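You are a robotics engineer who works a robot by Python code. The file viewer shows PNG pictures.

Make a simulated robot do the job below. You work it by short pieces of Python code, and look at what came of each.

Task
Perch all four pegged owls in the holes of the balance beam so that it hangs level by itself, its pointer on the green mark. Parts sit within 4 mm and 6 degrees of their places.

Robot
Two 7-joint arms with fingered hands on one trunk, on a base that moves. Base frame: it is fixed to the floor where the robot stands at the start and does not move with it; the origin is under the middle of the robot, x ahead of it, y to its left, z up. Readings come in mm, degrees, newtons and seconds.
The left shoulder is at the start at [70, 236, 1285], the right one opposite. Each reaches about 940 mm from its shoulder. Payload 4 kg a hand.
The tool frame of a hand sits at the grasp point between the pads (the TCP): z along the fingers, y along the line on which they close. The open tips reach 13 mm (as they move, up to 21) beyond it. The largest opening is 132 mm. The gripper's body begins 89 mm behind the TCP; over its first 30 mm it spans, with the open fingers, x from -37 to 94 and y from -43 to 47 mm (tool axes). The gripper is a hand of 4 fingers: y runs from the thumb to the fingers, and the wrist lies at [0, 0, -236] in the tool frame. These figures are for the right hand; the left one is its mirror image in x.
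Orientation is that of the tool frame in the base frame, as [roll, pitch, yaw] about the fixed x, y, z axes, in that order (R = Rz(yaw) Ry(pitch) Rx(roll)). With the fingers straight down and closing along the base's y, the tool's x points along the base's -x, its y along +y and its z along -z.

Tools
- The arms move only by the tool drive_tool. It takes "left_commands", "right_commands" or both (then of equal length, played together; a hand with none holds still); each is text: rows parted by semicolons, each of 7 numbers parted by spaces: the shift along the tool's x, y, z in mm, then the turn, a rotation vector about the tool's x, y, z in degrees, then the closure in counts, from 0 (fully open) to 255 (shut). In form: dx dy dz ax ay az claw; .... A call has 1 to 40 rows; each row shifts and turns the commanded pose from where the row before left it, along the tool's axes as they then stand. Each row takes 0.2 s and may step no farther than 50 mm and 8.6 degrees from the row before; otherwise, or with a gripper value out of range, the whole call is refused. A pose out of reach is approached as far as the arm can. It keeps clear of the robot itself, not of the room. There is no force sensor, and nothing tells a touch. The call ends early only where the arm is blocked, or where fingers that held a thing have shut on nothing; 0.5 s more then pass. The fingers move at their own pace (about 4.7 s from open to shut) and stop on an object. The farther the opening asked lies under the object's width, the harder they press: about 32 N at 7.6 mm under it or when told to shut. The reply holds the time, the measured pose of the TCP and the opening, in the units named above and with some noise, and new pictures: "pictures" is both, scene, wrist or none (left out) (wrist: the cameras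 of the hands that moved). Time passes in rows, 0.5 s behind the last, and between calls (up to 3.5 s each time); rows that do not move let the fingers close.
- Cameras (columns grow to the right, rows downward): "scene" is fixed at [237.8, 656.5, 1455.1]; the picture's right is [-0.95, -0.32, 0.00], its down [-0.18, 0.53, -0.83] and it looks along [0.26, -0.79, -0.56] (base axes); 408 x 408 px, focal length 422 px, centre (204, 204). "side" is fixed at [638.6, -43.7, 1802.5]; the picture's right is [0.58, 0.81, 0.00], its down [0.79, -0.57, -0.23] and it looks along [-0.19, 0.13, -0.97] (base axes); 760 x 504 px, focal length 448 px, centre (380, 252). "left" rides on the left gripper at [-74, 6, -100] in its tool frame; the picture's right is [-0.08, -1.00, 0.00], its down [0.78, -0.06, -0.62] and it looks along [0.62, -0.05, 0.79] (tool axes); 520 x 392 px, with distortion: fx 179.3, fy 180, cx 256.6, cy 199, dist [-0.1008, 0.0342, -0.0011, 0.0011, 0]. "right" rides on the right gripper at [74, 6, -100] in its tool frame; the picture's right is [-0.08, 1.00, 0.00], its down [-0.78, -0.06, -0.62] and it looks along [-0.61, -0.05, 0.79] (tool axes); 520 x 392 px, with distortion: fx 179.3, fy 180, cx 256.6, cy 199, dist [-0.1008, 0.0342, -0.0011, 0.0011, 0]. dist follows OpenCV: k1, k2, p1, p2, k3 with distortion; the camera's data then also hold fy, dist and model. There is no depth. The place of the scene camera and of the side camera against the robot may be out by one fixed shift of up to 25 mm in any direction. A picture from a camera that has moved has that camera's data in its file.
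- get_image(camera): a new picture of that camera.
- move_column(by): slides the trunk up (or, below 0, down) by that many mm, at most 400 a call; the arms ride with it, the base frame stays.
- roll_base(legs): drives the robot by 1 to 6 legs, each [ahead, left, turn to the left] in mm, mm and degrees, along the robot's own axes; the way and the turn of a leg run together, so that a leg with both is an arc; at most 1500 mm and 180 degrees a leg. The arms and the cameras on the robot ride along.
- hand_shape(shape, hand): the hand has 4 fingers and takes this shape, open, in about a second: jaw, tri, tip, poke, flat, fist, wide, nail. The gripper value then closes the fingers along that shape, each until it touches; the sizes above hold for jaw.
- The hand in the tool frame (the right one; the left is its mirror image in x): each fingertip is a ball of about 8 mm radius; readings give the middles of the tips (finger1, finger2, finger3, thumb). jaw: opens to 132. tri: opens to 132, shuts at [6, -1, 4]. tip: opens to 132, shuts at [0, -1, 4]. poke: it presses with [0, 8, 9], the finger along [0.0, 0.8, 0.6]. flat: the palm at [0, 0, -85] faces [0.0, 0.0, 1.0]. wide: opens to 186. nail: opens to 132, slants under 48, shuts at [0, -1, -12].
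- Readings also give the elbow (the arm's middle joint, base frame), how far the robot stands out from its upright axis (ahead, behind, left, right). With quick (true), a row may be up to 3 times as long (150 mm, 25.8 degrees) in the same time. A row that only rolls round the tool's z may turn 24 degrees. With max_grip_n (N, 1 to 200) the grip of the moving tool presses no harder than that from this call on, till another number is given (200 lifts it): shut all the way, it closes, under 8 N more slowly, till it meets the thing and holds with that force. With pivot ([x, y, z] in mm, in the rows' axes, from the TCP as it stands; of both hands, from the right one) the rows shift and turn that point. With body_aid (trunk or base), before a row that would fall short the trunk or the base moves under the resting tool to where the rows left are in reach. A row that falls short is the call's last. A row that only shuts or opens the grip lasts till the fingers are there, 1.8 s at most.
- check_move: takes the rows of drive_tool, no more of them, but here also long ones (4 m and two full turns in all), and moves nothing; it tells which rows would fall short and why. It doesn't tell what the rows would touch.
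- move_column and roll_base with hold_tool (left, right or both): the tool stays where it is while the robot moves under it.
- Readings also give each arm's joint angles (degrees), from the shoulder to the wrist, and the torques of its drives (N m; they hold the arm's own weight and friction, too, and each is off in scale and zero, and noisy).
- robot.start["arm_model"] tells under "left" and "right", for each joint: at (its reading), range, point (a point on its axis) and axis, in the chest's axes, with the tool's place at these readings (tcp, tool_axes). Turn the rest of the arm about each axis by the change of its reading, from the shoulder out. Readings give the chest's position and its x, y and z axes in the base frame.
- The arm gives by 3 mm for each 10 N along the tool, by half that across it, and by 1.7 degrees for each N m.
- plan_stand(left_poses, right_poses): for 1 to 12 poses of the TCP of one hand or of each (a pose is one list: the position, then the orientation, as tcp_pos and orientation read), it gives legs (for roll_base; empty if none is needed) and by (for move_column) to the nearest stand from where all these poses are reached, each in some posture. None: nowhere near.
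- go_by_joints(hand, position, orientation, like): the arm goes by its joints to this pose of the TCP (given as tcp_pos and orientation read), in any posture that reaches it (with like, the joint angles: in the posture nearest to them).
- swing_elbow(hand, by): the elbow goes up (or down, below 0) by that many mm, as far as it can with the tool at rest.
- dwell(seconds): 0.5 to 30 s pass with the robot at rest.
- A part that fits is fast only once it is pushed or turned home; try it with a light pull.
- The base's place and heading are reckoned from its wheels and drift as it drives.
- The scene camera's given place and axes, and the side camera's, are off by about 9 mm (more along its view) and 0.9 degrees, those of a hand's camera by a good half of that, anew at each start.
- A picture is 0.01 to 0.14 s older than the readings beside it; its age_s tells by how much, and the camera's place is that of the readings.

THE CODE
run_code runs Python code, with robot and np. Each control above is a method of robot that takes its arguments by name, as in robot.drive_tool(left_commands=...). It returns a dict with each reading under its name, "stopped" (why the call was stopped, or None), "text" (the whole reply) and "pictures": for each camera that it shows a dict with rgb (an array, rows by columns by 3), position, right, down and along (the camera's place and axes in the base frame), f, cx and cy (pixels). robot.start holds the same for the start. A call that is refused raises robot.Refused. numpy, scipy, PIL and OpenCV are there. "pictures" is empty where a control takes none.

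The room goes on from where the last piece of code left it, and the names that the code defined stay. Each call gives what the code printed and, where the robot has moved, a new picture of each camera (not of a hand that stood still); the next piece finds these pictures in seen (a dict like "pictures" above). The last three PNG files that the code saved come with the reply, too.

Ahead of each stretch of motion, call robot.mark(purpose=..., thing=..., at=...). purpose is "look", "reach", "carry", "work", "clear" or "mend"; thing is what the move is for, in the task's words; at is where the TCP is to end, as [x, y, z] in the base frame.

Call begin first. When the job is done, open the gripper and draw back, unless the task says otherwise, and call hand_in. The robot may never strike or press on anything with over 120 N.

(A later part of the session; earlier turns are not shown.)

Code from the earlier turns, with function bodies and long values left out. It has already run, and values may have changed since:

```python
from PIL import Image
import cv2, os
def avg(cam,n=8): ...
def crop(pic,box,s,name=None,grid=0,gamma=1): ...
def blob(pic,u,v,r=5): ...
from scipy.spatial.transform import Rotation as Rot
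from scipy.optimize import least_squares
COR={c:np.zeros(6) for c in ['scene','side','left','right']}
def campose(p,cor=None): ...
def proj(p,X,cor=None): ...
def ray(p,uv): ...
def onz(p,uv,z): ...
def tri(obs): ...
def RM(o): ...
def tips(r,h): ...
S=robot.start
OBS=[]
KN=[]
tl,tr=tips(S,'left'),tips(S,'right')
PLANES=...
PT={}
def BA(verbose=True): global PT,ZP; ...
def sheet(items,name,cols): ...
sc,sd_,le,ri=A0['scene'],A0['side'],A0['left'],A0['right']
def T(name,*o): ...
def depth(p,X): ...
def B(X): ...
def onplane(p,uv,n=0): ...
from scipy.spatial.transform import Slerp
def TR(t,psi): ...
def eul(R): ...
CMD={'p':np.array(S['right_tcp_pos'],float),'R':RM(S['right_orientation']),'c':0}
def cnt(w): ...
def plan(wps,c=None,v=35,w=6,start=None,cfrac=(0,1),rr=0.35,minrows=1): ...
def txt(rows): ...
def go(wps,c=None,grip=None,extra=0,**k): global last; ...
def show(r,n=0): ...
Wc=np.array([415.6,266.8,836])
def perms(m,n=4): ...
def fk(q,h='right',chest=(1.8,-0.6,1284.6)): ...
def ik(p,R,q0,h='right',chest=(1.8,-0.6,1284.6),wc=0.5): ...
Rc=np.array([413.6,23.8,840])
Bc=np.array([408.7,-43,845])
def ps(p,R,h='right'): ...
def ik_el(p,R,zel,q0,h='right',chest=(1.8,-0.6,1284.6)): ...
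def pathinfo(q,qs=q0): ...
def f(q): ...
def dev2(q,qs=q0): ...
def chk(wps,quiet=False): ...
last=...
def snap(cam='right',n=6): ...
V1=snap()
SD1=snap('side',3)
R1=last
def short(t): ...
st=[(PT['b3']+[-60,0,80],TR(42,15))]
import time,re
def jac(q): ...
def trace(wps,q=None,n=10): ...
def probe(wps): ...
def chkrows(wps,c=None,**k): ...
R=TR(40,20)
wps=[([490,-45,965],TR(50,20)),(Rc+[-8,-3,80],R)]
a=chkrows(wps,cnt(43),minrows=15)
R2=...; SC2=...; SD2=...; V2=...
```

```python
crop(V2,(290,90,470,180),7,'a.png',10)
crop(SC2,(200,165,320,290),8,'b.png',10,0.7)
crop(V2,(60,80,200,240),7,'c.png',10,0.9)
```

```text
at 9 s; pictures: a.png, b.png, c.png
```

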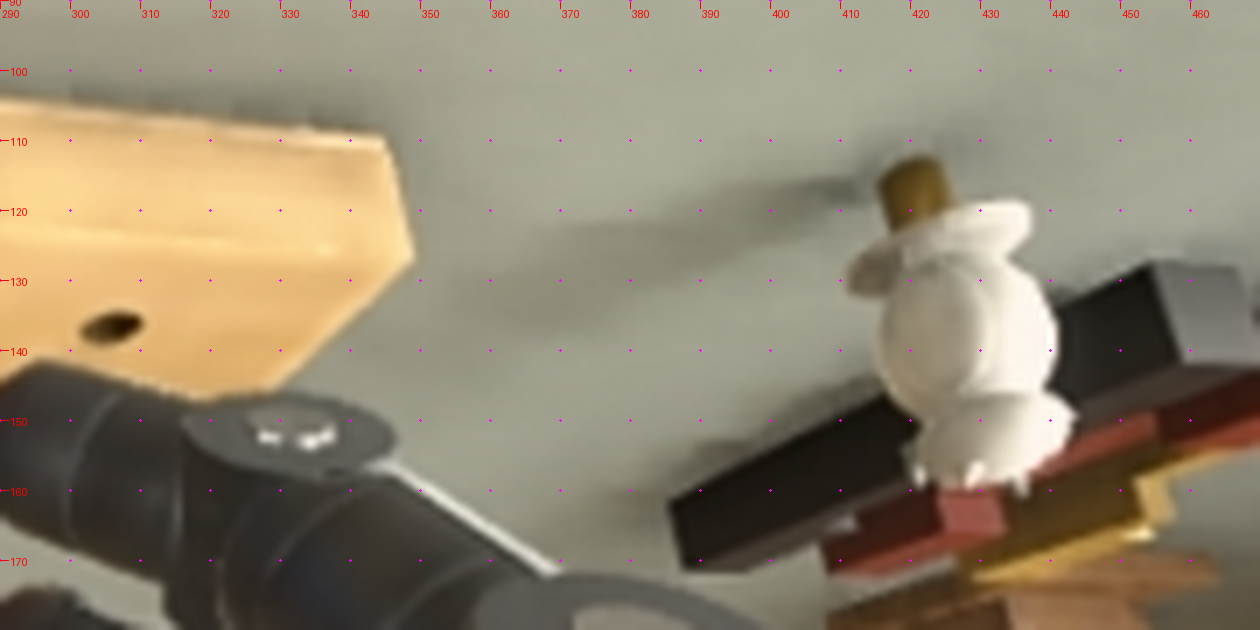

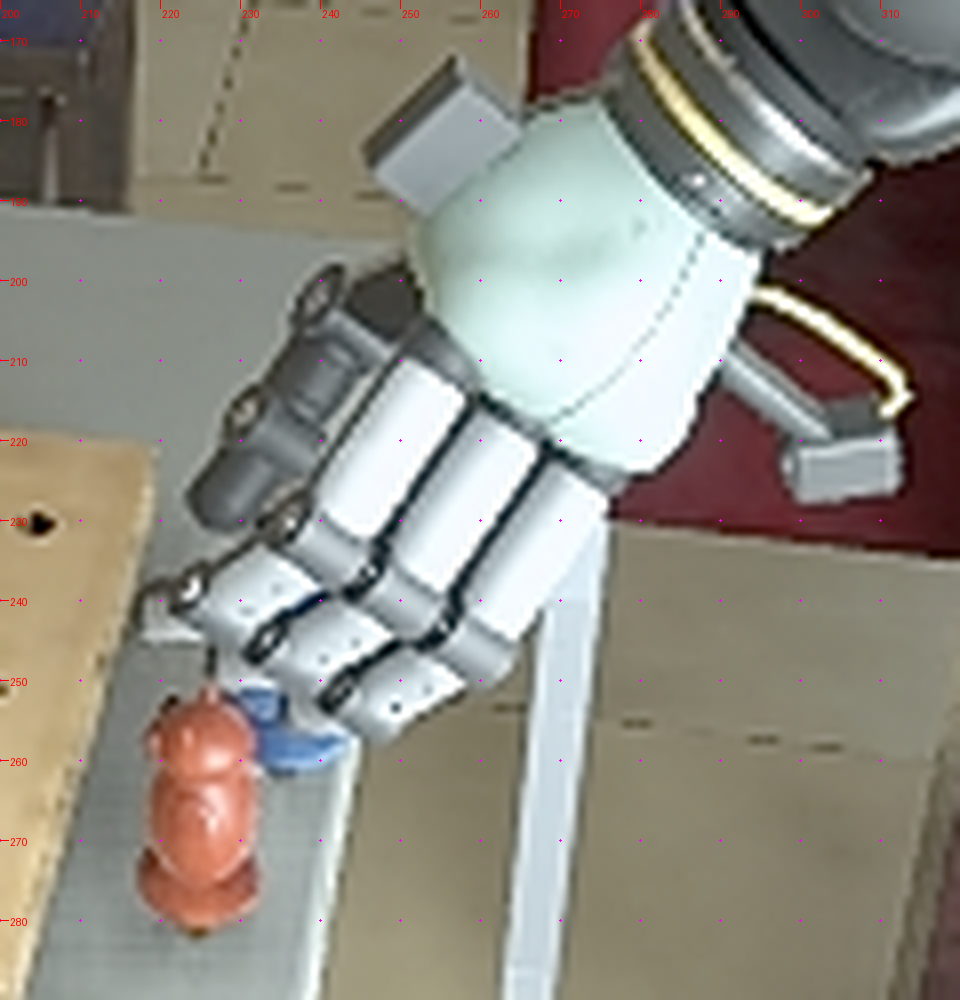

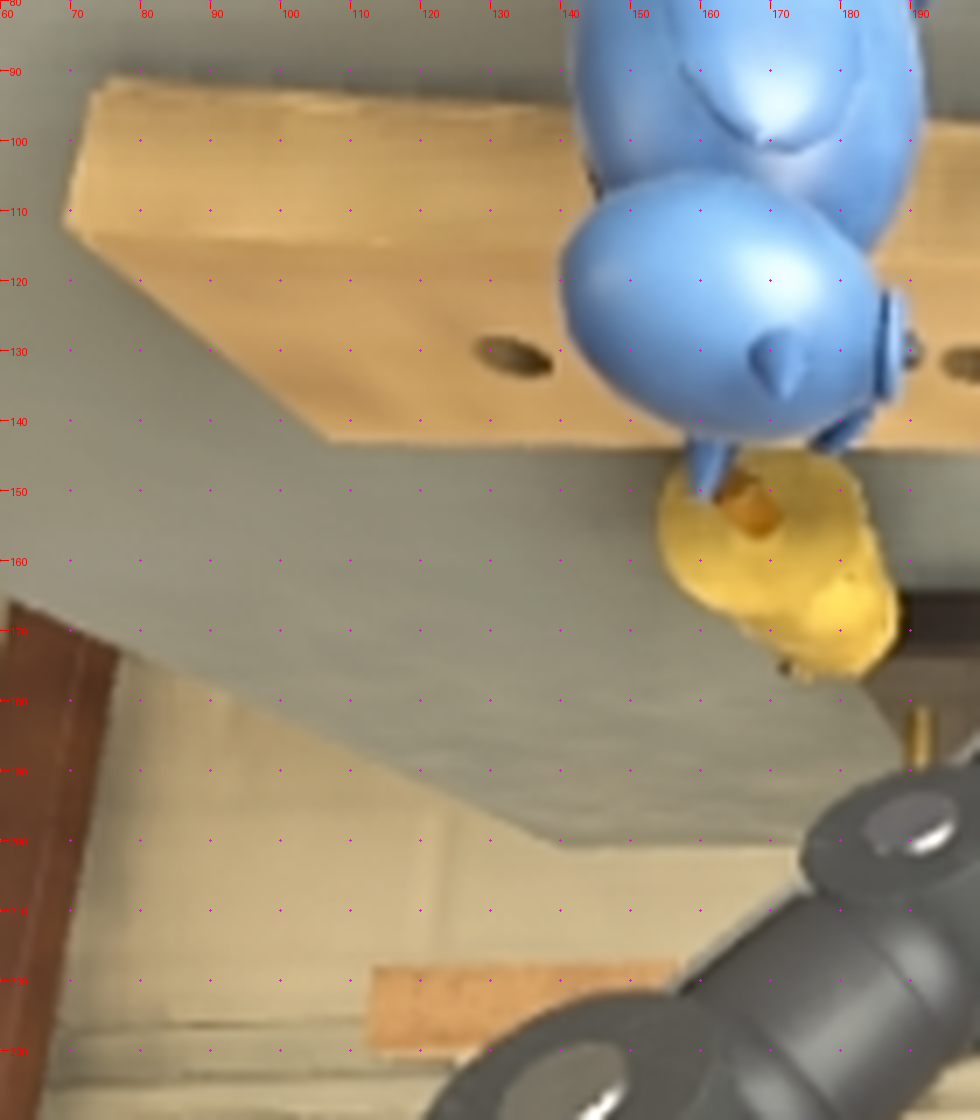

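```python
for k,uv in {'r1':(133.4,131.0),'r2':(199.3,132.1),'r4':(305.9,136.7)}.items(): OBS.append((V2,k,uv,0.3))
for k,uv in {'rA':(68.8,112),'rB':(107,143),'rD':(349.4,127),'rA0':(73.3,91.5),'rD0':(345,109.6),'tB':(139.5,200.8),'eA':(112.5,229.3),'eA0':(112.9,217.8),'sL':(268,172.8),'sL0':(267,165),'sgL':(255.5,314.5),'sgR':(200.9,320),'piv':(226.6,263)}.items(): OBS.append((V2,k,uv,0.7))
for k,uv in {'b1':(245.7,75.2),'eA':(222.7,73.8),'eA0':(221.3,51),'tB':(219.3,21.5),'sgR':(326.3,201.5),'piv':(384,139.5)}.items(): OBS.append((V1,k,uv,0.6 if k!='piv' else 1.5))
for k,a,b in [('sgL',(67.5,142.3),(468.7,324.8)),('sgR',(93.6,117.5),(414.6,377.8)),('sL',(114.2,281.5),(433.5,302.8))]: OBS+= [(sc,k,a,.8),(sd_,k,b,.8)]
OBS+=[(sc,'sL0',(114.5,287.7),.8),(sc,'piv',(95.3,183.2),.6),(sc,'rD0',(193.3,324.7),.8)]
OBS=[o for o in OBS if not(o[0] is le and o[1] in('rC','rD'))]
PLANES['table']+=['rA0','rD0','sL0']
t2=tips(R2,'right')
for X,uv in zip(t2,[(297.3,154),(295.8,184.6),(294.3,209.4),(212,191.5)]): KN.append((V2,X,uv,1.2))
KN+=[(ri,tr[0],(367.5,151),1.8),(ri,tr[3],(154,195),1.8)]
t1=tips(R1,'right'); KN+=[(SD1,t1[2],(333.5,319.5),1.5),(SD1,t1[3],(258,372.5),1.5),(SD2,t2[2],(351,228.7),1.2),(SD2,t2[3],(326.5,250.5),1.2),(SC2,t2[3],(227.5,227.3),1.2)]
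from scipy.sparse import lil_matrix
def BA(verbose=True):
    global PT,ZP
    names=sorted({o[1] for o in OBS})
    pl={n:k for k in PLANES for n in PLANES[k]}
    cams=list(COR); pics=[]
    for o in OBS:
        if o[0]['cam']=='right' and not any(o[0] is p for p in pics): pics.append(o[0])
    x0=[COR[c] for c in cams]+[[ZP[k] for k in PLANES]]
    for n in names:
        o=[(p,uv) for p,k,uv,s in OBS if k==n]
        x0.append(PT[n] if n in PT else (onz(o[0][0],o[0][1],ZP[pl[n]]) if n in pl else tri(o)[0]))
    x0=np.concatenate(x0+[np.zeros(6*len(pics))]); npl=len(PLANES); e=24+npl+3*len(names)
    def un(x):
        return {c:x[6*i:6*i+6] for i,c in enumerate(cams)},dict(zip(PLANES,x[24:24+npl])),dict(zip(names,x[24+npl:e].reshape(-1,3))),{id(p):v for p,v in zip(pics,x[e:].reshape(-1,6))}
    grp={}
    for p,k,uv,s in OBS: grp.setdefault(id(p),[p,[],[],[]]); g=grp[id(p)]; g[1].append(k); g[2].append(uv[:2]); g[3].append([s])
    def f(x):
        C,Z,X,N=un(x); r=[]
        for p,ks,uv,s in grp.values(): r.append(((proj(p,[X[k] for k in ks],C[p['cam']]+N.get(id(p),0))-np.array(uv))/np.array(s)).ravel())
        for p,Xk,uv,s in KN: r.append((proj(p,Xk,C[p['cam']])-np.array(uv))/s)
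        r.append([(X[n][2]-Z[pl[n]])/(0.3 if pl[n]!='beam' else .7) for n in names if n in pl])
        for c in cams:
            r.append(C[c]/(np.array([14,14,16,.7,.7,.7]) if c in('scene','side') else np.array([3,3,4,.4,.4,.4])))
        for v in N.values(): r.append(v/np.array([.4,.4,.4,.1,.1,.1]))
        return np.concatenate(r)
    s=least_squares(f,x0,loss='soft_l1',f_scale=2)
    C,Z,X,N=un(s.x); COR.update(C); PT=X; ZP=Z
    cov=np.linalg.inv(s.jac.T@s.jac); sd=np.sqrt(np.diag(cov)); Cs,Zs,Xs,_=un(sd)
    print('cost',s.cost)
    for c in C: print(c,C[c],Cs[c])
    print({k:float(round(v,1)) for k,v in Z.items()},list(N.values()))
    for p in pics: p['nz']=N[id(p)]
    if verbose:
        for n in names: print(n,X[n],Xs[n],[(p['cam'][:2],(proj(p,X[n],C[p['cam']]+N.get(id(p),0))-np.array(uv[:2])).round(1).tolist()) for p,k,uv,s_ in OBS if k==n])
        for p,Xk,uv,s_ in KN: print(p['cam'],proj(p,Xk,C[p['cam']])-np.array(uv))
BA()
for V,Rr in [(ri,S),(V1,R1),(V2,R2)]:
    Rt=RM(Rr['right_orientation']); print((V['position']-np.array(Rr['right_tcp_pos']))@Rt,Rot.from_matrix(Rt.T@V['_R']).as_rotvec(degrees=True))
```

```text
cost 27.96717970191765
scene [-4.92 12.85 20.62 -0.42 -0.26  0.15] [2.27 1.98 2.77 0.13 0.16 0.16]
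side [ 7.08  8.3  17.95 -0.35 -0.07 -0.27] [2.8  3.06 2.19 0.2  0.18 0.14]
left [ 1.49 -0.11  5.47 -0.15  0.03 -0.32] [1.83 2.01 2.04 0.3  0.17 0.18]
right [0.72 1.99 0.25 0.37 0.44 0.11] [0.53 0.52 0.76 0.14 0.15 0.11]
{'rack': 825.2, 'table': 799.3, 'blk': 827.8, 'beam': 924.4, 'ct': 841.3, 'cb': 798.7} [array([-0.03,  0.  , -0.2 ,  0.02,  0.01, -0.01]), array([-0.04,  0.03,  0.17, -0.  ,  0.01,  0.01]), array([-0.08,  0.02,  0.  ,  0.  , -0.04,  0.01])]
b1 [ 709.19 -160.03  924.72] [1.13 0.83 0.82] [('si', [0.1, -0.0]), ('ri', [-0.1, 0.0]), ('ri', [0.1, -0.2])]
b2 [696.11 -60.88 924.25] [1.05 0.84 0.99] [('si', [-0.0, -0.1]), ('ri', [-0.0, 0.1])]
b3 [675.32  94.08 924.53] [1.04 0.98 0.93] [('si', [0.1, 0.0]), ('sc', [0.2, 0.0])]
b4 [659.07 216.93 924.46] [1.09 1.15 0.92] [('si', [0.0, 0.0]), ('sc', [0.1, 0.0])]
cA [675.   408.98 798.72] [1.83 2.69 3.35] [('si', [-0.1, 0.1]), ('ri', [0.2, 0.1])]
cB [658.85 528.32 798.74] [1.91 3.22 3.35] [('si', [0.1, -0.1]), ('ri', [-0.2, -0.0])]
cC [677.07 529.98 841.25] [1.87 3.12 3.05] [('si', [-0.1, -0.1]), ('ri', [0.0, 0.2])]
cD [692.73 407.77 841.27] [1.79 2.59 3.05] [('si', [0.1, -0.1]), ('ri', [-0.2, -0.1])]
eA [ 699.02 -188.22  924.18] [1.48 0.96 0.81] [('si', [0.0, -0.1]), ('ri', [0.2, 0.3]), ('ri', [-0.1, 0.1])]
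eA0 [ 692.41 -187.16  901.83] [6.26 1.59 1.12] [('ri', [0.0, 0.1]), ('ri', [-0.0, -0.0])]
eB [ 725.91 -185.09  924.31] [1.49 1.24 1.05] [('si', [-0.1, -0.1]), ('ri', [0.1, 0.5])]
eC [666.94 261.06 924.36] [1.39 1.44 1.  ] [('si', [0.2, -0.0]), ('sc', [0.1, -0.1])]
eD [640.47 257.08 924.66] [1.34 1.42 1.  ] [('si', [-0.1, 0.2]), ('sc', [0.1, 0.3])]
kA [421.45 384.76 827.81] [1.93 2.52 5.39] [('si', [0.1, -0.1]), ('le', [0.2, -0.0])]
kB [546.87 401.95 827.81] [1.47 2.67 5.39] [('si', [0.3, -0.1]), ('le', [0.2, 0.0])]
piv [683.78  36.15 996.76] [1.59 1.4  1.42] [('ri', [0.1, -1.3]), ('ri', [0.2, 1.8]), ('sc', [-0.0, -0.4])]
r1 [498.21 -94.85 825.32] [0.94 0.74 0.75] [('si', [0.0, -0.0]), ('sc', [-0.3, 0.0]), ('le', [-0.0, -0.2]), ('ri', [-0.1, -0.2]), ('ri', [-0.1, -0.1])]
r2 [488.4  -20.23 825.14] [0.91 0.69 0.75] [('si', [-0.0, 0.0]), ('sc', [0.1, -0.2]), ('le', [0.0, -0.1]), ('ri', [0.0, -0.1]), ('ri', [0.1, 0.0])]
r3 [479.09  49.17 825.15] [0.9  0.79 0.78] [('si', [-0.0, 0.1]), ('sc', [-0.2, 0.0]), ('le', [0.1, 0.1]), ('ri', [0.1, -0.1])]
r4 [470.56 113.78 825.01] [0.89 0.82 0.76] [('si', [-0.0, 0.1]), ('sc', [-0.0, -0.0]), ('le', [0.0, 0.1]), ('ri', [0.1, -0.1]), ('ri', [0.0, 0.2])]
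rA [ 476.2  -143.66  825.15] [1.06 0.94 0.78] [('si', [-0.2, -0.1]), ('sc', [-0.3, -0.3]), ('le', [-0.4, 0.5]), ('ri', [0.2, 1.6]), ('ri', [-0.1, -0.0])]
rA0 [ 479.1  -145.39  799.35] [1.7  1.54 1.19] [('ri', [-0.0, -0.0])]
rB [ 532.7  -136.3   825.18] [1.11 0.97 0.78] [('si', [-0.2, 0.0]), ('sc', [0.2, 0.0]), ('le', [0.1, -0.2]), ('ri', [-0.3, -0.5]), ('ri', [0.3, 0.1])]
rC [492.4  162.29 825.18] [1.17 1.2  0.79] [('si', [0.0, 0.1]), ('sc', [0.2, 0.1]), ('ri', [0.0, 0.2])]
rD [435.96 153.92 825.28] [1.03 1.12 0.78] [('si', [-0.3, 0.1]), ('sc', [-0.3, 0.7]), ('ri', [-0.1, -0.2]), ('ri', [-0.2, -0.2])]
rD0 [437.13 154.38 799.36] [1.2  1.39 1.15] [('ri', [-0.1, -0.1]), ('sc', [-0.0, 0.2])]
reA [413.15 443.8  827.81] [2.07 3.01 5.4 ] [('si', [-0.0, -0.1]), ('le', [0.0, -0.1])]
reB [539.28 461.09 827.82] [1.56 3.18 5.39] [('si', [-0.0, 0.3]), ('le', [-0.2, 0.1])]
sL [622.32 117.2  818.83] [1.58 1.38 1.61] [('ri', [-0.3, 0.2]), ('sc', [-0.2, 0.3]), ('si', [-0.2, -0.2])]
sL0 [624.41 116.84 799.4 ] [1.94 1.63 1.17] [('ri', [-0.4, -0.3]), ('sc', [-0.1, 0.6])]
sgL [ 685.93   92.86 1111.23] [1.32 1.29 1.41] [('ri', [-0.5, -0.0]), ('sc', [-0.1, 0.0]), ('si', [0.1, -0.4])]
sgR [ 700.44  -17.75 1111.06] [1.22 1.1  1.26] [('ri', [0.1, 0.1]), ('ri', [-0.3, -0.1]), ('sc', [-0.1, 0.2]), ('si', [0.0, -0.3])]
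tA [ 427.79 -317.9   799.32] [1.45 1.51 1.18] [('si', [-0.1, -0.4]), ('sc', [-0.2, -0.2]), ('ri', [-0.1, 0.3])]
tB [1019.95 -240.2   799.3 ] [3.7  1.94 1.18] [('sc', [0.6, -0.3]), ('ri', [0.1, 0.6]), ('ri', [0.9, 0.2]), ('ri', [-0.0, -0.0])]
yA [404.16 503.78 827.81] [2.22 3.52 5.4 ] [('si', [-0.1, -0.2]), ('le', [0.0, -0.3])]
yB [531.81 519.85 827.81] [1.65 3.73 5.39] [('si', [-0.1, 0.2]), ('le', [-0.2, 0.1])]
scene [ 0.58 -1.32]
scene [ 1.11 -1.09]
scene [-0.06 -2.1 ]
scene [-1.14 -0.38]
side [-1.65  0.95]
side [-1.82  1.72]
side [-1.59  1.77]
side [ 1.47 -1.1 ]
right [-0.05 -0.46]
right [-0.53 -0.3 ]
right [-0.01 -0.55]
right [-0.01  0.26]
right [1.89 1.2 ]
right [2.78 0.85]
side [0.18 0.73]
side [ 0.77 -0.8 ]
side [0.58 0.66]
side [ 0.17 -0.37]
scene [ 0.85 -0.04]
[ 73.95   3.9  -99.44] [-28.96 -31.28  90.56]
[  74.08    5.38 -101.5 ] [-29.07 -31.13  90.68]
[  73.43    5.08 -101.35] [-28.66 -31.22  90.55]
at 9 s; pictures: none, as the robot has not moved
```

```python
from scipy.ndimage import map_coordinates
from PIL import ImageDraw
def frame(a):
    a=a/np.linalg.norm(a); h=np.array([0,1.,0]) if abs(a[1])<.9 else np.array([1.,0,0]); x=np.cross(h,a); x/=np.linalg.norm(x); return np.array([x,np.cross(a,x),a]).T
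SH=dict(pr=4.7,pl=18.,tf=3.,a=.90,c=1.30,hb=1.33,ah=.76,ch=.66,hh=2.72)
def prims(o,sh=None):
    sh=sh or SH; F=frame(o['ax']); b=o['p']; s=o['s']; z=F[:,2]   # p: middle of the foot disc's underside
    return [('cyl',b-z*sh['pl']/2,F,np.array([sh['pr'],sh['pr'],sh['pl']/2])),('cyl',b+z*sh['tf']/2,F,np.array([s,s,sh['tf']/2])),
            ('ell',b+z*(sh['tf']+s*sh['hb']),F,s*np.array([sh['a'],sh['a'],sh['c']])),('ell',b+z*(sh['tf']+s*sh['hh']),F,s*np.array([sh['ah'],sh['ah'],sh['ch']]))]
NA=48; ANG=np.arange(NA)*2*np.pi/NA
def contour(pr,t):
    k,c,F,d=pr; e=((t-c)@F)/d
    if k=='ell':
        L=np.linalg.norm(e); G=frame(e); q=e/L**2+np.sqrt(1-1/L**2)*(np.outer(np.cos(ANG),G[:,0])+np.outer(np.sin(ANG),G[:,1])); tg=-np.outer(np.sin(ANG),G[:,0])+np.outer(np.cos(ANG),G[:,1])
    else:
        ring=np.c_[np.cos(ANG),np.sin(ANG),0*ANG]; tr_=np.c_[-np.sin(ANG),np.cos(ANG),0*ANG]; a0=np.arctan2(e[1],e[0]); da=np.arccos(min(1,1/np.hypot(*e[:2]))); zs=np.linspace(-.85,.85,8)
        q=np.r_[ring-[0,0,1],ring+[0,0,1],[[np.cos(a0+g*da),np.sin(a0+g*da),z] for g in(1,-1) for z in zs]]; tg=np.r_[tr_,tr_,[[0,0,1]]*16]
    return c+(q*d)@F.T,(tg*d)@F.T
def hit(pr,t,Dd):
    k,c,F,d=pr; e=((t-c)@F)/d; v=(Dd@F)/d; m=3 if k=='ell' else 2
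    A=(v[:,:m]**2).sum(1); Bq=v[:,:m]@e[:m]; C=e[:m]@e[:m]-1; di=Bq*Bq-A*C; ok=di>0; sq=np.sqrt(np.abs(di)); t0,t1=(-Bq-sq)/A,(-Bq+sq)/A
    if k=='cyl':
        a,b=(-1-e[2])/v[:,2],(1-e[2])/v[:,2]; t0=np.maximum(t0,np.minimum(a,b)); t1=np.minimum(t1,np.maximum(a,b)); ok&=t0<t1
    return np.where(ok,t0,np.inf)
def allc(o,p,sh=None):
    t,_=campose(p); return np.concatenate([contour(pr,t)[0] for pr in prims(o,sh)])
def sil(o,p,sh=None,others=(),inner=False):
    t,_=campose(p); P_=prims(o,sh); idx=[];N=[];part=[];off=0
    for j,pr in enumerate(P_):
        X,Tg=contour(pr,t); n=np.cross(X-t,Tg); n/=np.linalg.norm(n,axis=1)[:,None]
        hp,hm=np.isfinite(hit(pr,t,X+.05*n-t)),np.isfinite(hit(pr,t,X-.05*n-t)); ok=hp!=hm; n[hp]*=-1
        if j==1: ok[2*NA:]&=np.arange(16)%8==4
        if j==0: ok[:2*NA]&=np.arange(2*NA)%2==0
        for i,q in enumerate(P_+list(others)):
            if i!=j:
                h=hit(q,t,X+.3*n-t); ok&=(h>1.02) if (inner or i>=4) else ~np.isfinite(h)
        n2=proj(p,X+.1*n)-proj(p,X); tg=proj(p,X+.01*Tg)-proj(p,X); nn=np.c_[tg[:,1],-tg[:,0]]; nn*=np.sign((nn*n2).sum(1))[:,None]; nn/=np.linalg.norm(nn,axis=1)[:,None]+1e-12
        idx+=list(off+np.where(ok)[0]); N+=list(nn[ok]); part+=[j]*ok.sum(); off+=len(X)
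    return np.array(idx),np.array(N),np.array(part)
def edges(p,uv,N,w=2):
    s=np.arange(-w-1,w+1.01,.25); Q=uv[:,None]+N[:,None]*s[None,:,None]-.5
    I=np.stack([map_coordinates(p['rgbf'][...,c],[Q[...,1],Q[...,0]],order=1,mode='nearest') for c in range(3)],-1)
    I=np.concatenate([I.mean(-1,keepdims=True),1.5*(I-I.mean(-1,keepdims=True))],-1)
    G=np.linalg.norm(I[:,4:]-I[:,:-4],axis=-1); sg=s[2:-2]
    k=(G*np.exp(-sg**2/(2*(w*.9)**2))).argmax(1); d=sg[k]
    for it in range(3):
        ww=G**2*np.exp(-(sg[None]-d[:,None])**2/(2*.8**2)); d=(ww*sg).sum(1)/(ww.sum(1)+1e-9)
    return uv+N*d[:,None],G[np.arange(len(k)),k]
def draw(p,owls,box,s,pts=None,flip=False):
    im=crop(p,box,s); d=ImageDraw.Draw(im)
    for o in owls:
        i,N,_=sil(o,p,inner=True); 
        for u,v in (proj(p,allc(o,p)[i])-box[:2])*s: d.ellipse([u-1.2,v-1.2,u+1.2,v+1.2],fill=(0,255,0))
    if pts is not None:
        for u,v in (np.array(pts).reshape(-1,2)-box[:2])*s: d.ellipse([u-1,v-1,u+1,v+1],fill=(255,0,255))
    return im.rotate(180) if flip else im
def tile(ims,name,cols):
    W=max(i.width for i in ims);Hh=max(i.height for i in ims); o=Image.new('RGB',(W*cols,Hh*(-(-len(ims)//cols))))
    for i,im in enumerate(ims): o.paste(im,(i%cols*W,i//cols*Hh))
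    o.save(name)
def auto(p,o,size=400,pts=None):
    uv=proj(p,allc(o,p)); c=(uv.max(0)+uv.min(0))/2; w=int((uv.max(0)-uv.min(0)).max()/2+6); return draw(p,[o],(int(c[0])-w,int(c[1])-w,int(c[0])+w,int(c[1])+w),max(2,size//(2*w)),pts)
ZT=ZP['table']; up=np.array([0,0,1.])
OW={}
for k,s,o in [('W',13.5,[(sc,(182.4,373)),(sd_,(430.8,190.2)),(V2,(424.5,125.5))]),('R',16.1,[(sc,(224.7,275.2)),(sd_,(342.9,249.8)),(V2,(253,83))]),('B',19.1,[(sc,(235,255.3)),(sd_,(316.5,264.7)),(V2,(169.5,64))])]:
    X=tri(o)[0]; X[2]=ZT+18; OW[k]=dict(p=X,ax=up,s=s)
yh=tri([(sc,(148.7,232.5)),(sd_,(367.5,351.5)),(ri,(302,159.5))])[0]; yf=tri([(sc,(174.3,233.8)),(sd_,(347.6,329.8)),(ri,(301,141)),(le,(424.7,29.5))])[0]
ax=(yh-yf)/np.linalg.norm(yh-yf); OW['Y']=dict(p=yf-1.5*ax,ax=ax,s=22.2)
print(OW)
tile([auto(p,OW[k]) for p in (V2,sc,sd_) for k in 'WRBY'],'a.png',4)
```

```text
{'W': {'p': array([414.16, 267.13, 817.35]), 'ax': array([0., 0., 1.]), 's': 13.5}, 'R': {'p': array([413.23,  25.17, 817.35]), 'ax': array([0., 0., 1.]), 's': 16.1}, 'B': {'p': array([408.71, -42.9 , 817.35]), 'ax': array([0., 0., 1.]), 's': 19.1}, 'Y': {'p': array([562.61, -65.79, 821.88]), 'ax': array([ 0.99,  0.14, -0.08]), 's': 22.2}}
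at 9 s; pictures: a.png
```

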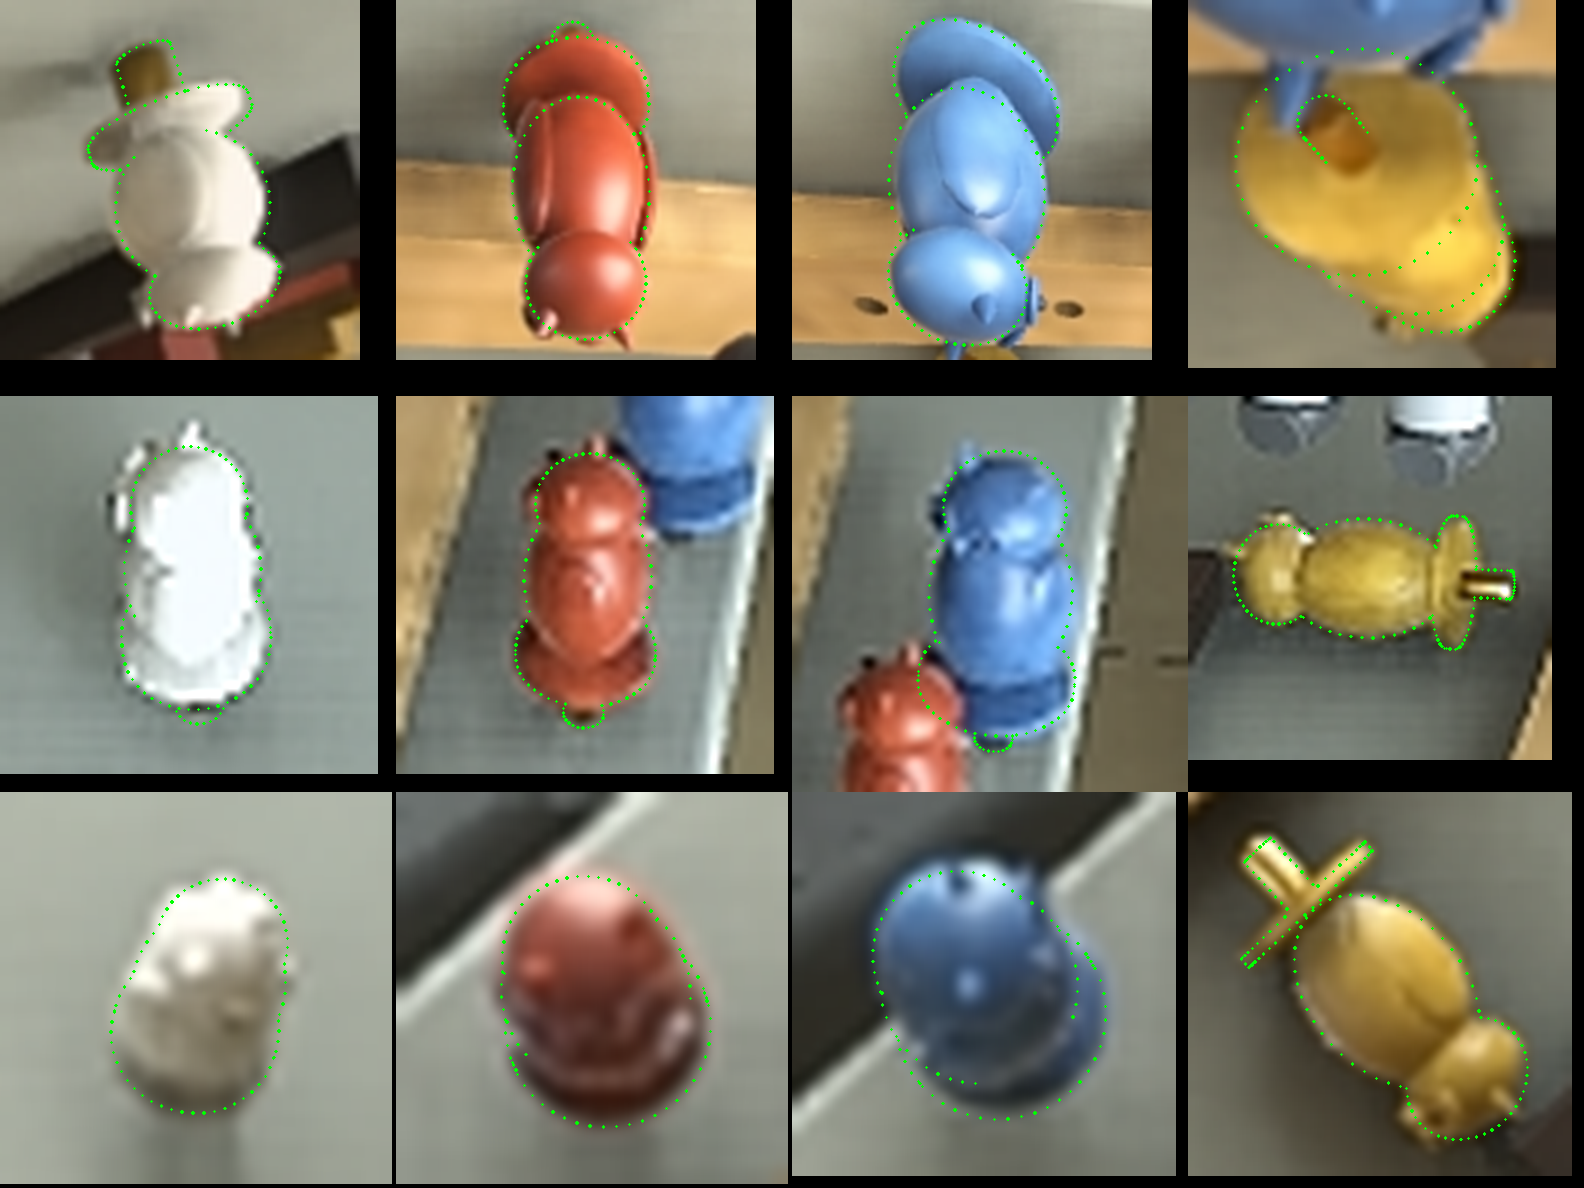

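```python
VW=[(V2,'WRBY'),(sc,'WRBY'),(sd_,'WRBY'),(ri,'WRBY'),(le,'WRB')]
keys=list(SH)
def jointfit(iters=4):
    pairs=[(p,k) for p,ks in VW for k in ks]; off=np.zeros((len(pairs),2)); bias=np.zeros(4); cams=list(COR)
    for it in range(iters):
        data=[]
        for j,(p,k) in enumerate(pairs):
            oth=[q for kk in OW if kk!=k for q in prims(OW[kk])]
            i,N,part=sil(OW[k],p,others=oth,inner=(p is V2 and k in 'RB'))
            E,G=edges(p,proj(p,allc(OW[k],p)[i])+off[j],N,1.5); m=G>12
            if p is V2 and k=='Y': m&=E[:,1]>146
            data.append((i[m],N[m],E[m],(.35 if p is V2 else .7)))
        x0=np.r_[[SH[k] for k in keys],np.concatenate([np.r_[OW[k]['p'],OW[k]['s']] for k in 'WRBY']),OW['Y']['ax'][1:]/OW['Y']['ax'][0],bias,off.ravel()]
        def un(x):
            sh=dict(zip(keys,x[:9])); o={k:dict(p=x[9+4*i:12+4*i],s=x[12+4*i],ax=up) for i,k in enumerate('WRBY')}; a=np.r_[1,x[25:27]]; o['Y']['ax']=a/np.linalg.norm(a); return sh,o,x[27:31],x[31:].reshape(-1,2)
        def f(x):
            sh,o,b,of=un(x); r=[]
            for j,((p,k),(i,N,E,sg)) in enumerate(zip(pairs,data)): r.append((((proj(p,allc(o[k],p,sh)[i])+of[j]-E)*N).sum(1)+b[cams.index(p['cam'])])/sg)
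            r=np.concatenate(r); r=np.sign(r)*np.sqrt(np.log1p(r*r))
            return np.r_[r,of.ravel()/.35,b/.2,[(o[k]['p'][2]-sh['pl']-ZT)/.5 for k in 'WRB']]
        s=least_squares(f,x0,max_nfev=12); sh,o,bias,off=un(s.x); SH.update(sh); OW.update(o)
    sd=np.sqrt(np.diag(np.linalg.inv(s.jac.T@s.jac)))
    print({k:(round(float(SH[k]),3),round(float(e),3)) for k,e in zip(keys,sd)},bias)
    for i,k in enumerate('WRBY'): print(k,OW[k],sd[9+4*i:13+4*i])
    print(off.T)
jointfit()
sz=np.array([OW[k]['s'] for k in 'WRBY']); print(sz/sz[0],(sz/sz[0])**3)
for p in (0,.3,.6,1,1.5): print(p,perms((sz/sz[0])**3+p))
tile([auto(p,OW[k]) for p in (V2,sc,sd_) for k in 'WRBY'],'a.png',4)
```

```text
{'pr': (4.152, 0.139), 'pl': (16.499, 0.217), 'tf': (3.427, 0.23), 'a': (0.891, 0.004), 'c': (1.326, 0.014), 'hb': (1.314, 0.013), 'ah': (0.795, 0.004), 'ch': (0.585, 0.008), 'hh': (2.805, 0.015)} [-0.18  0.06 -0.02 -0.01]
W {'p': array([414.88, 266.14, 816.04]), 's': np.float64(13.413578500283078), 'ax': array([0., 0., 1.])} [0.26 0.37 0.35 0.08]
R {'p': array([413.43,  24.97, 816.13]), 's': np.float64(15.93723325561901), 'ax': array([0., 0., 1.])} [0.3  0.26 0.35 0.08]
B {'p': array([408.52, -41.88, 816.56]), 's': np.float64(18.809391082981406), 'ax': array([0., 0., 1.])} [0.29 0.21 0.36 0.08]
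Y {'p': array([561.72, -66.05, 821.36]), 's': np.float64(21.53473031173365), 'ax': array([ 0.99,  0.12, -0.07])} [0.52 0.39 0.6  0.12]
[[ 0.21  0.17 -0.21  0.   -0.26 -0.03  0.01 -0.01  0.   -0.28 -0.1  -0.03 -0.26  0.01  0.1   0.15 -0.14  0.2   0.06]
 [ 0.07  0.1   0.19 -0.05 -0.21 -0.3  -0.04  0.08 -0.27 -0.47 -0.24 -0.06  0.24  0.39  0.35  0.18  0.04  0.21  0.28]]
[1.   1.19 1.4  1.61] [1.   1.68 2.76 4.14]
0 [('WYRB', np.float64(-0.2)), ('WBYR', np.float64(8.5)), ('BWYR', np.float64(-10.1)), ('BRWY', np.float64(10.9))]
0.3 [('WYRB', np.float64(-1.7)), ('WBYR', np.float64(6.0)), ('BRWY', np.float64(8.1)), ('BWYR', np.float64(-10.5))]
0.6 [('WYRB', np.float64(-2.9)), ('WBYR', np.float64(4.0)), ('BRWY', np.float64(5.9)), ('BWYR', np.float64(-10.8))]
1 [('WBYR', np.float64(1.9)), ('BRWY', np.float64(3.6)), ('WYRB', np.float64(-4.2)), ('BWYR', np.float64(-11.2))]
1.5 [('WBYR', np.float64(-0.1)), ('BRWY', np.float64(1.4)), ('WYRB', np.float64(-5.4)), ('BWRY', np.float64(8.2))]
at 9 s; pictures: a.png
```

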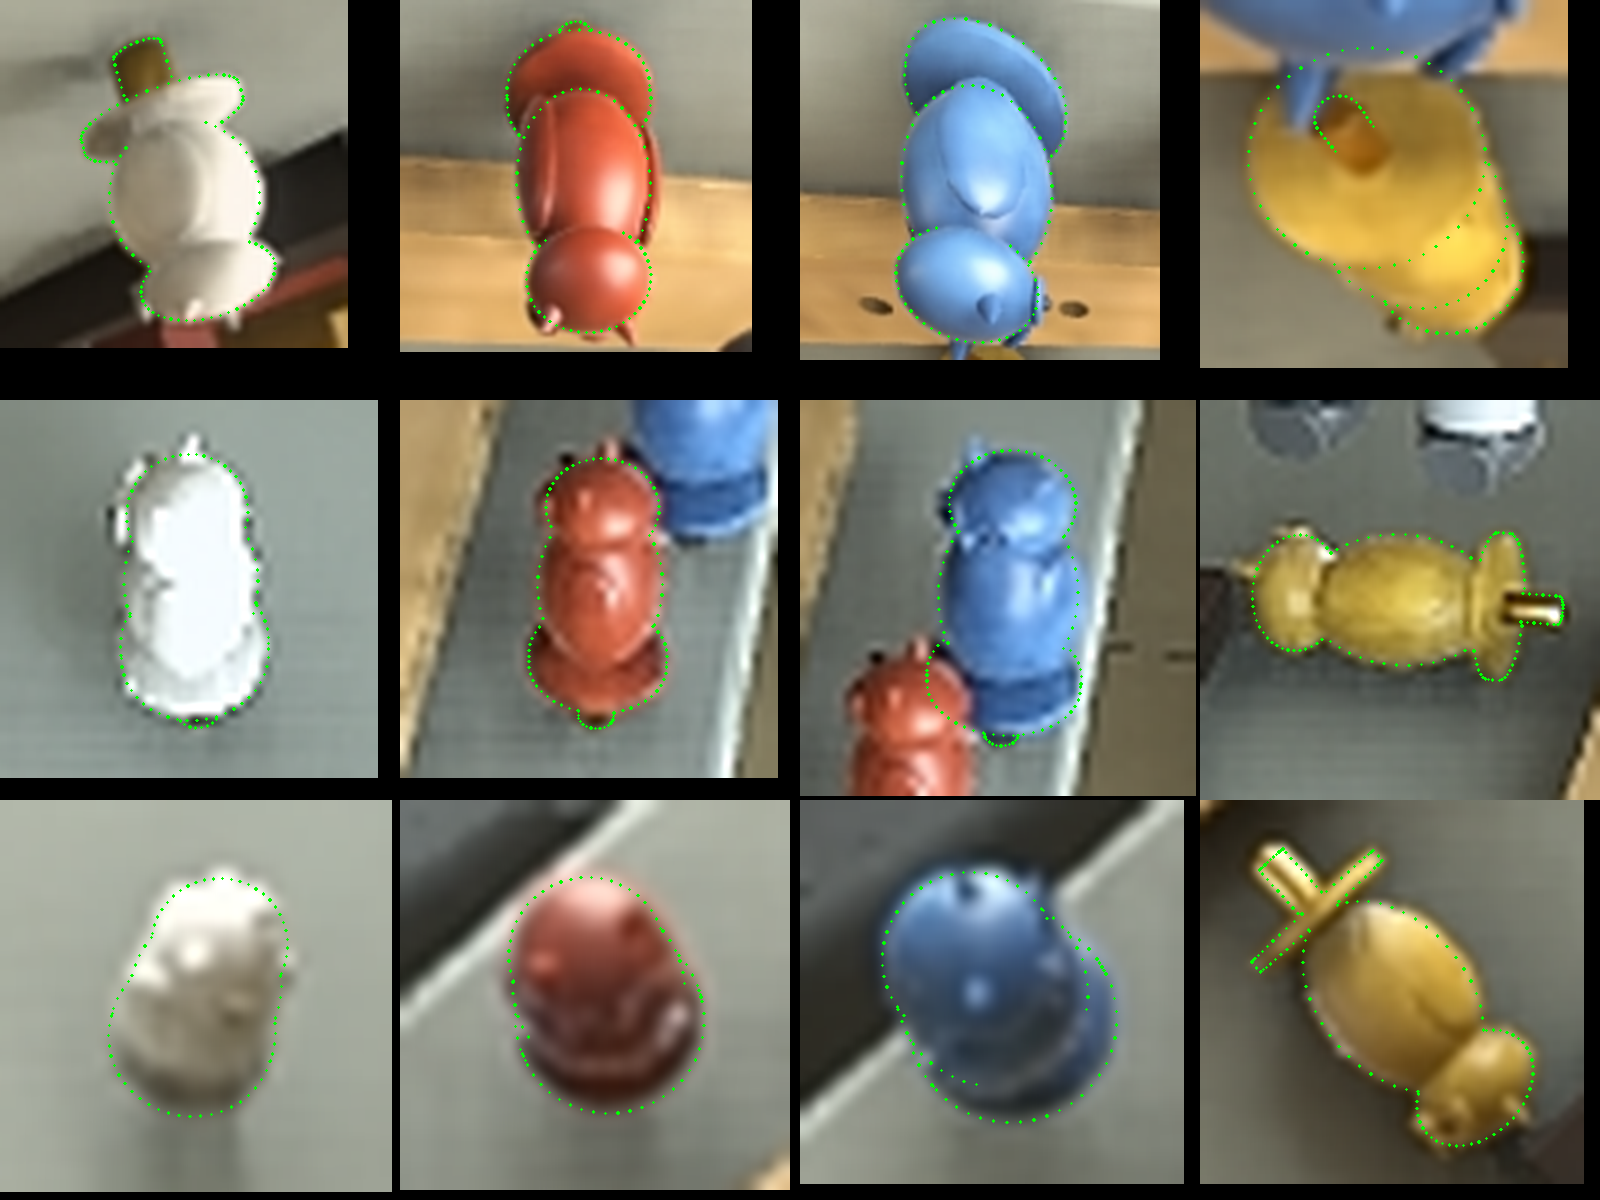

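```python
def toolpose(r): return np.array(r['right_tcp_pos'],float),RM(r['right_orientation'])
def ontool(p,uv,r,x):
    tp,Rt=toolpose(r); t,d=ray(p,uv); t=(t-tp)@Rt; d=d@Rt; return t+d*(x-t[0])/d[0]
for n,p,uv,x in [('thumb PIP',V2,(141,235.5),12),('thumb PIP',SD2,(306.5,247.5),-12),('thumb DIP',V2,(190,197.5),11),('thumb DIP',SD2,(320.8,249),-11),('PIP rim',V2,(119,246),12),('DIP rim',V2,(174.5,201),11),
   ('f PIP',V2,(382,182.5),34),('f PIP',SD2,(345.7,205.7),-34),('f DIP',V2,(332,152),34),('f DIP',SD2,(353.4,219.4),-34),('f rim',V2,(406.5,189),34),('f rim',V2,(346.5,152.5),34)]:
    print(n,p['cam'],ontool(p,uv,R2,x))
for n,uv,x in [('thumb PIP',(250,339.7),-12),('thumb DIP',(253,360),-11),('f PIP',(307.8,298.5),-34),('f DIP',(324.3,310),-34),('f base',(279,289),-23),('t base',(251,310),0)]: print('open',n,ontool(SD1,uv,R1,x))
for n,uv in [('box',(245.5,183.5)),('box',(257,172.3)),('cam',(299,227.7)),('cam',(312.5,226)),('cable',(313.7,214))]:
    tp,Rt=toolpose(R2); t,d=ray(SC2,uv); t=(t-tp)@Rt; d=d@Rt; y=(0 if n!='cam' else 20); print(n,t+d*(y-t[1])/d[1])
```

```text
thumb PIP right [ 12.   -54.08 -47.6 ]
thumb PIP side [-12.   -54.47 -48.18]
thumb DIP right [ 11.   -38.43 -17.74]
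thumb DIP side [-11.   -38.85 -18.81]
PIP rim right [ 12.   -62.1  -53.61]
DIP rim right [ 11.   -47.34 -20.27]
f PIP right [ 34.    50.18 -47.88]
f PIP side [-34.    51.27 -48.4 ]
f DIP right [ 34.    41.16 -18.51]
f DIP side [-34.    43.05 -14.72]
f rim right [ 34.    56.42 -52.83]
f rim right [ 34.    47.97 -20.01]
open thumb PIP [-12.   -57.83 -47.32]
open thumb DIP [-11.   -71.32 -16.5 ]
open f PIP [-34.    57.75 -48.74]
open f DIP [-34.    69.77 -17.15]
open f base [-23.    27.07 -90.73]
open t base [  0.   -31.5  -90.39]
box [ -59.26    0.   -106.65]
box [ -59.33    0.   -136.41]
cam [  75.26   20.   -106.94]
cam [  92.1    20.   -125.68]
cable [  87.53    0.   -139.11]
at 9 s; pictures: none, as the robot has not moved
```

```python
def handspheres(w):
    k=(w-43)/(132-43.); L=lambda a,b:np.array(a,float)+k*(np.array(b,float)-np.array(a,float))
    out=[];lab=[]
    def cap(a,b,r0,r1,n):
        for s in np.linspace(0,1,7): out.append(np.r_[a+(b-a)*s,r0+(r1-r0)*s]); lab.append(n)
    ex=np.array([1.,0,0])
    tb,tp,td,tt=np.array([0,-31.5,-90]),L((0,-54.3,-48),(0,-58,-47.3)),L((0,-38.6,-18.3),(0,-71.3,-16.5)),L((0,-31.3,2.5),(0,-75.5,4.4))
    cap(tb,tp,12,12,'t1');cap(tp,td,10.5,10,'t2');cap(td,tt,9,9,'t3');cap(tp-4*ex,tp+4*ex,12,12,'tP');cap(td-4*ex,td+4*ex,10.5,10.5,'tD')
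    for i,x in enumerate((23,0,-23)):
        b,p,d,t=np.array([x,27,-90.7]),L((x,50.5,-48),(x,57.7,-48.7)),L((x,42,-17),(x,69.8,-17)),L((x,28.8,5.4),(x,74,5.2)); n='f%d'%(i+1)
        cap(b,p,10,10,n+'a');cap(p,d,9,9,n+'b');cap(d,t,8,8,n+'c');cap(p-4*ex,p+4*ex,9.5,9.5,n+'P');cap(d-4*ex,d+4*ex,8.5,8.5,n+'D')
    out+=[[0,0,-122,46],[-46,0,-120,20],[79,6,-112,19],[0,0,-180,40],[0,0,-236,52]]; lab+=['palm','box','cam','neck','wrist']
    return np.array(out),lab
def surf(pr):
    k,c,F,d=pr; a=ANG[::2]
    if k=='ell': q=np.array([[np.cos(x)*np.cos(e),np.sin(x)*np.cos(e),np.sin(e)] for x in a for e in np.linspace(-1.5,1.5,15)])
    else: q=np.array([[r*np.cos(x),r*np.sin(x),z] for x in a for r in (.5,.8,1) for z in (-1,0,1)])
    return c+(q*d)@F.T
def owlpts(o,parts=(0,1,2,3),ears=True):
    P_=prims(o); F=P_[3][2]; e=P_[3][1]+o['s']*np.array([[.58*np.cos(x),.58*np.sin(x),.85] for x in ANG[::3]])@F.T
    return np.concatenate([surf(P_[i]) for i in parts]+([e] if ears else []))
def clear(p,R,w,pts,skip=()):
    Sx,lab=handspheres(w); C=p+Sx[:,:3]@R.T; d=np.linalg.norm(C[:,None]-pts[None],axis=2).min(1)-Sx[:,3]
    d[[l in skip for l in lab]]=1e3; i=d.argmin(); return round(float(d[i]),1),lab[i]
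def bodyc(o): return prims(o)[2][1]
PIN=np.array([0,-.8,4.])
for t in (30,35,40):
    print(t,[(psi,clear(bodyc(OW['R'])+[0,0,1]-TR(t,psi)@PIN,TR(t,psi),43,owlpts(OW['B']))) for psi in (20,10,5,0,-5,-10)])
    for psi in (10,5,0,-5):
        R=TR(t,psi); g=bodyc(OW['R'])+[0,0,1]-R@PIN
        print('   ',psi,short(chk([(g+[-8,0,35],R),(g,R),(g+[0,5,65],R),([520,70,975],TR(t,15)),(PT['b3']+[-20,0,70],TR(t,10)),(PT['b3']+[0,0,28],TR(t,10))],True)))
```

```text
30 [(20, (-9.7, 'tP')), (10, (-9.4, 'tP')), (5, (-5.5, 'tP')), (0, (-0.6, 'tP')), (-5, (4.0, 't2')), (-10, (7.9, 't2'))]
    10 ok
    5 ok
    0 ok
    -5 ok
35 [(20, (-11.0, 'tP')), (10, (-6.8, 'tP')), (5, (-2.4, 't2')), (0, (1.8, 't2')), (-5, (5.7, 't2')), (-10, (8.8, 'tD'))]
    10 ok
    5 ok
    0 ok
    -5 ok
40 [(20, (-11.5, 't1')), (10, (-5.3, 't2')), (5, (-1.0, 't2')), (0, (3.6, 't2')), (-5, (7.1, 'tD')), (-10, (9.5, 'tD'))]
    10 ok
    5 ok
    0 ok
    -5 ok
at 9 s; pictures: scene, side
```

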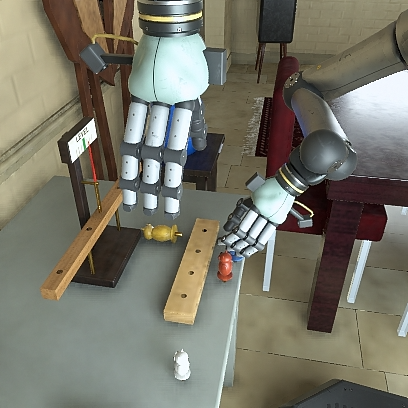

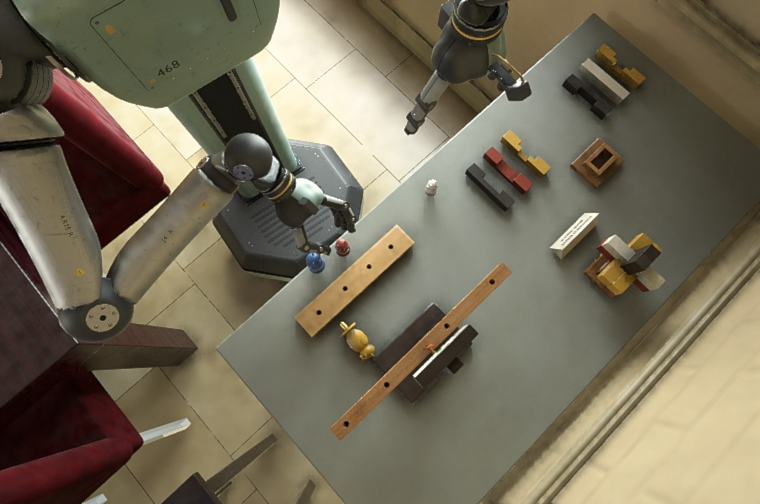

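```python
def pathclear(wps,w,pts,skip=(),**k):
    _,_,ps=plan(wps,v=6,w=1.2,**k); return min(clear(p,R,w,pts,skip)+(p.round(0).tolist(),) for p,R in ps)
R=TR(37,-7); g=bodyc(OW['R'])+[0,0,1]-R@PIN
for via in [g-48*R[:,2],g-40*R[:,2]+[0,0,8]]:
    wps=[(via,R),(g,R)]
    print(g,pathclear(wps,43,owlpts(OW['B'])),pathclear(wps,43,owlpts(OW['R'])),chkrows(wps,v=18,w=5))
    print(short(chk(wps+[(g+[-8,8,55],R),([520,70,975],TR(37,10)),(PT['b3']+[-20,0,70],TR(37,10)),(PT['b3']+[0,0,28],TR(37,10))],True)))
print(pathclear([(g+[-8,8,55],R),([520,70,975],TR(37,10))],28,owlpts(OW['B']),start=dict(p=g,R=R,c=0)))
```

```text
[411.14  26.06 844.7 ] (7.7, 'tD', [411.0, 26.0, 845.0]) (7.6, 'f2c', [410.0, 26.0, 846.0]) ok
ok
[411.14  26.06 844.7 ] (7.7, 'tD', [411.0, 26.0, 845.0]) (7.6, 'f2c', [411.0, 26.0, 845.0]) ok
ok
(10.7, 't2', [411.0, 26.0, 846.0])
at 9 s; pictures: scene, side
```

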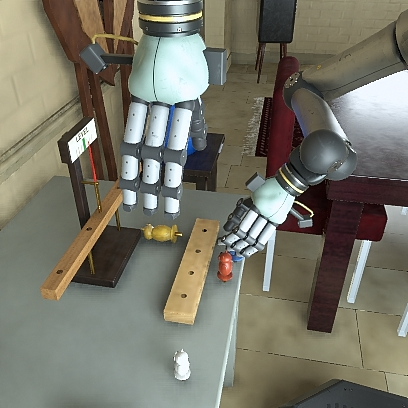

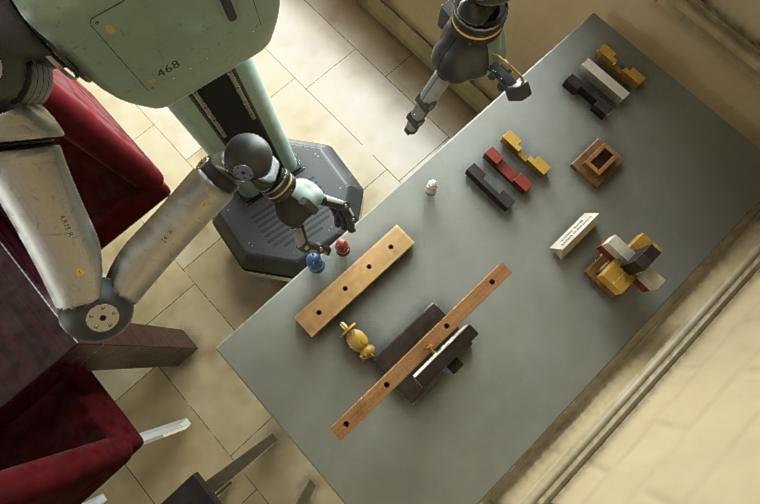

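```python
OFF=np.array([.6,-.3,-1.])
robot.mark(purpose='reach',thing='red owl',at=g.round(0).tolist())
go([(g-42*R[:,2]+[0,0,6]-OFF,R),(g-OFF,R)],v=14,w=5,extra=1)
V3=snap(n=10); SD3=snap('side',3); SC3=snap('scene',3); R3=last
def marks(im,p,box,s,X,col=(255,0,0),r=None):
    d=ImageDraw.Draw(im)
    for x in np.array(X).reshape(-1,3):
        u,v=(proj(p,x)-box[:2])*s; d.line([u-4,v,u+4,v],fill=col); d.line([u,v-4,u,v+4],fill=col)
        if r:
            for u,v in (proj(p,contour(('ell',x,np.eye(3),np.ones(3)*r),campose(p)[0])[0])-box[:2])*s: d.point([(u,v),(u+1,v)],fill=col)
    return im
box=(170,110,340,240); marks(draw(V3,[OW['R'],OW['B']],box,7),V3,box,7,tips(R3,'right'),r=8).save('a.png')
box=(305,215,375,280); marks(draw(SD3,[OW['R'],OW['B']],box,12),SD3,box,12,tips(R3,'right'),r=8).save('b.png')
```

```text
rows 13 t 12.0 stop None tcp [410.0, 26.4, 846.6] cmd [410.54  26.36 845.7 ] dR [-0.12 -0.29 -0.06] w 43.4
  tips [[23.4, 28.8, 5.8], [0.1, 28.7, 5.5], [-22.5, 29.1, 4.8], [0.3, -31.3, 2.5]] 
  q [54.7, 12.4, -115.0, 114.9, 51.2, -106.2, -20.4] tau [13.84, -3.42, 7.82, 5.59, 0.38, 0.18, 0.07] elbow [343.4, -282.3, 1074.6] chest [3.3, 1.6, 1283.5]
at 12 s; pictures: scene, right, side, a.png, b.png
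```

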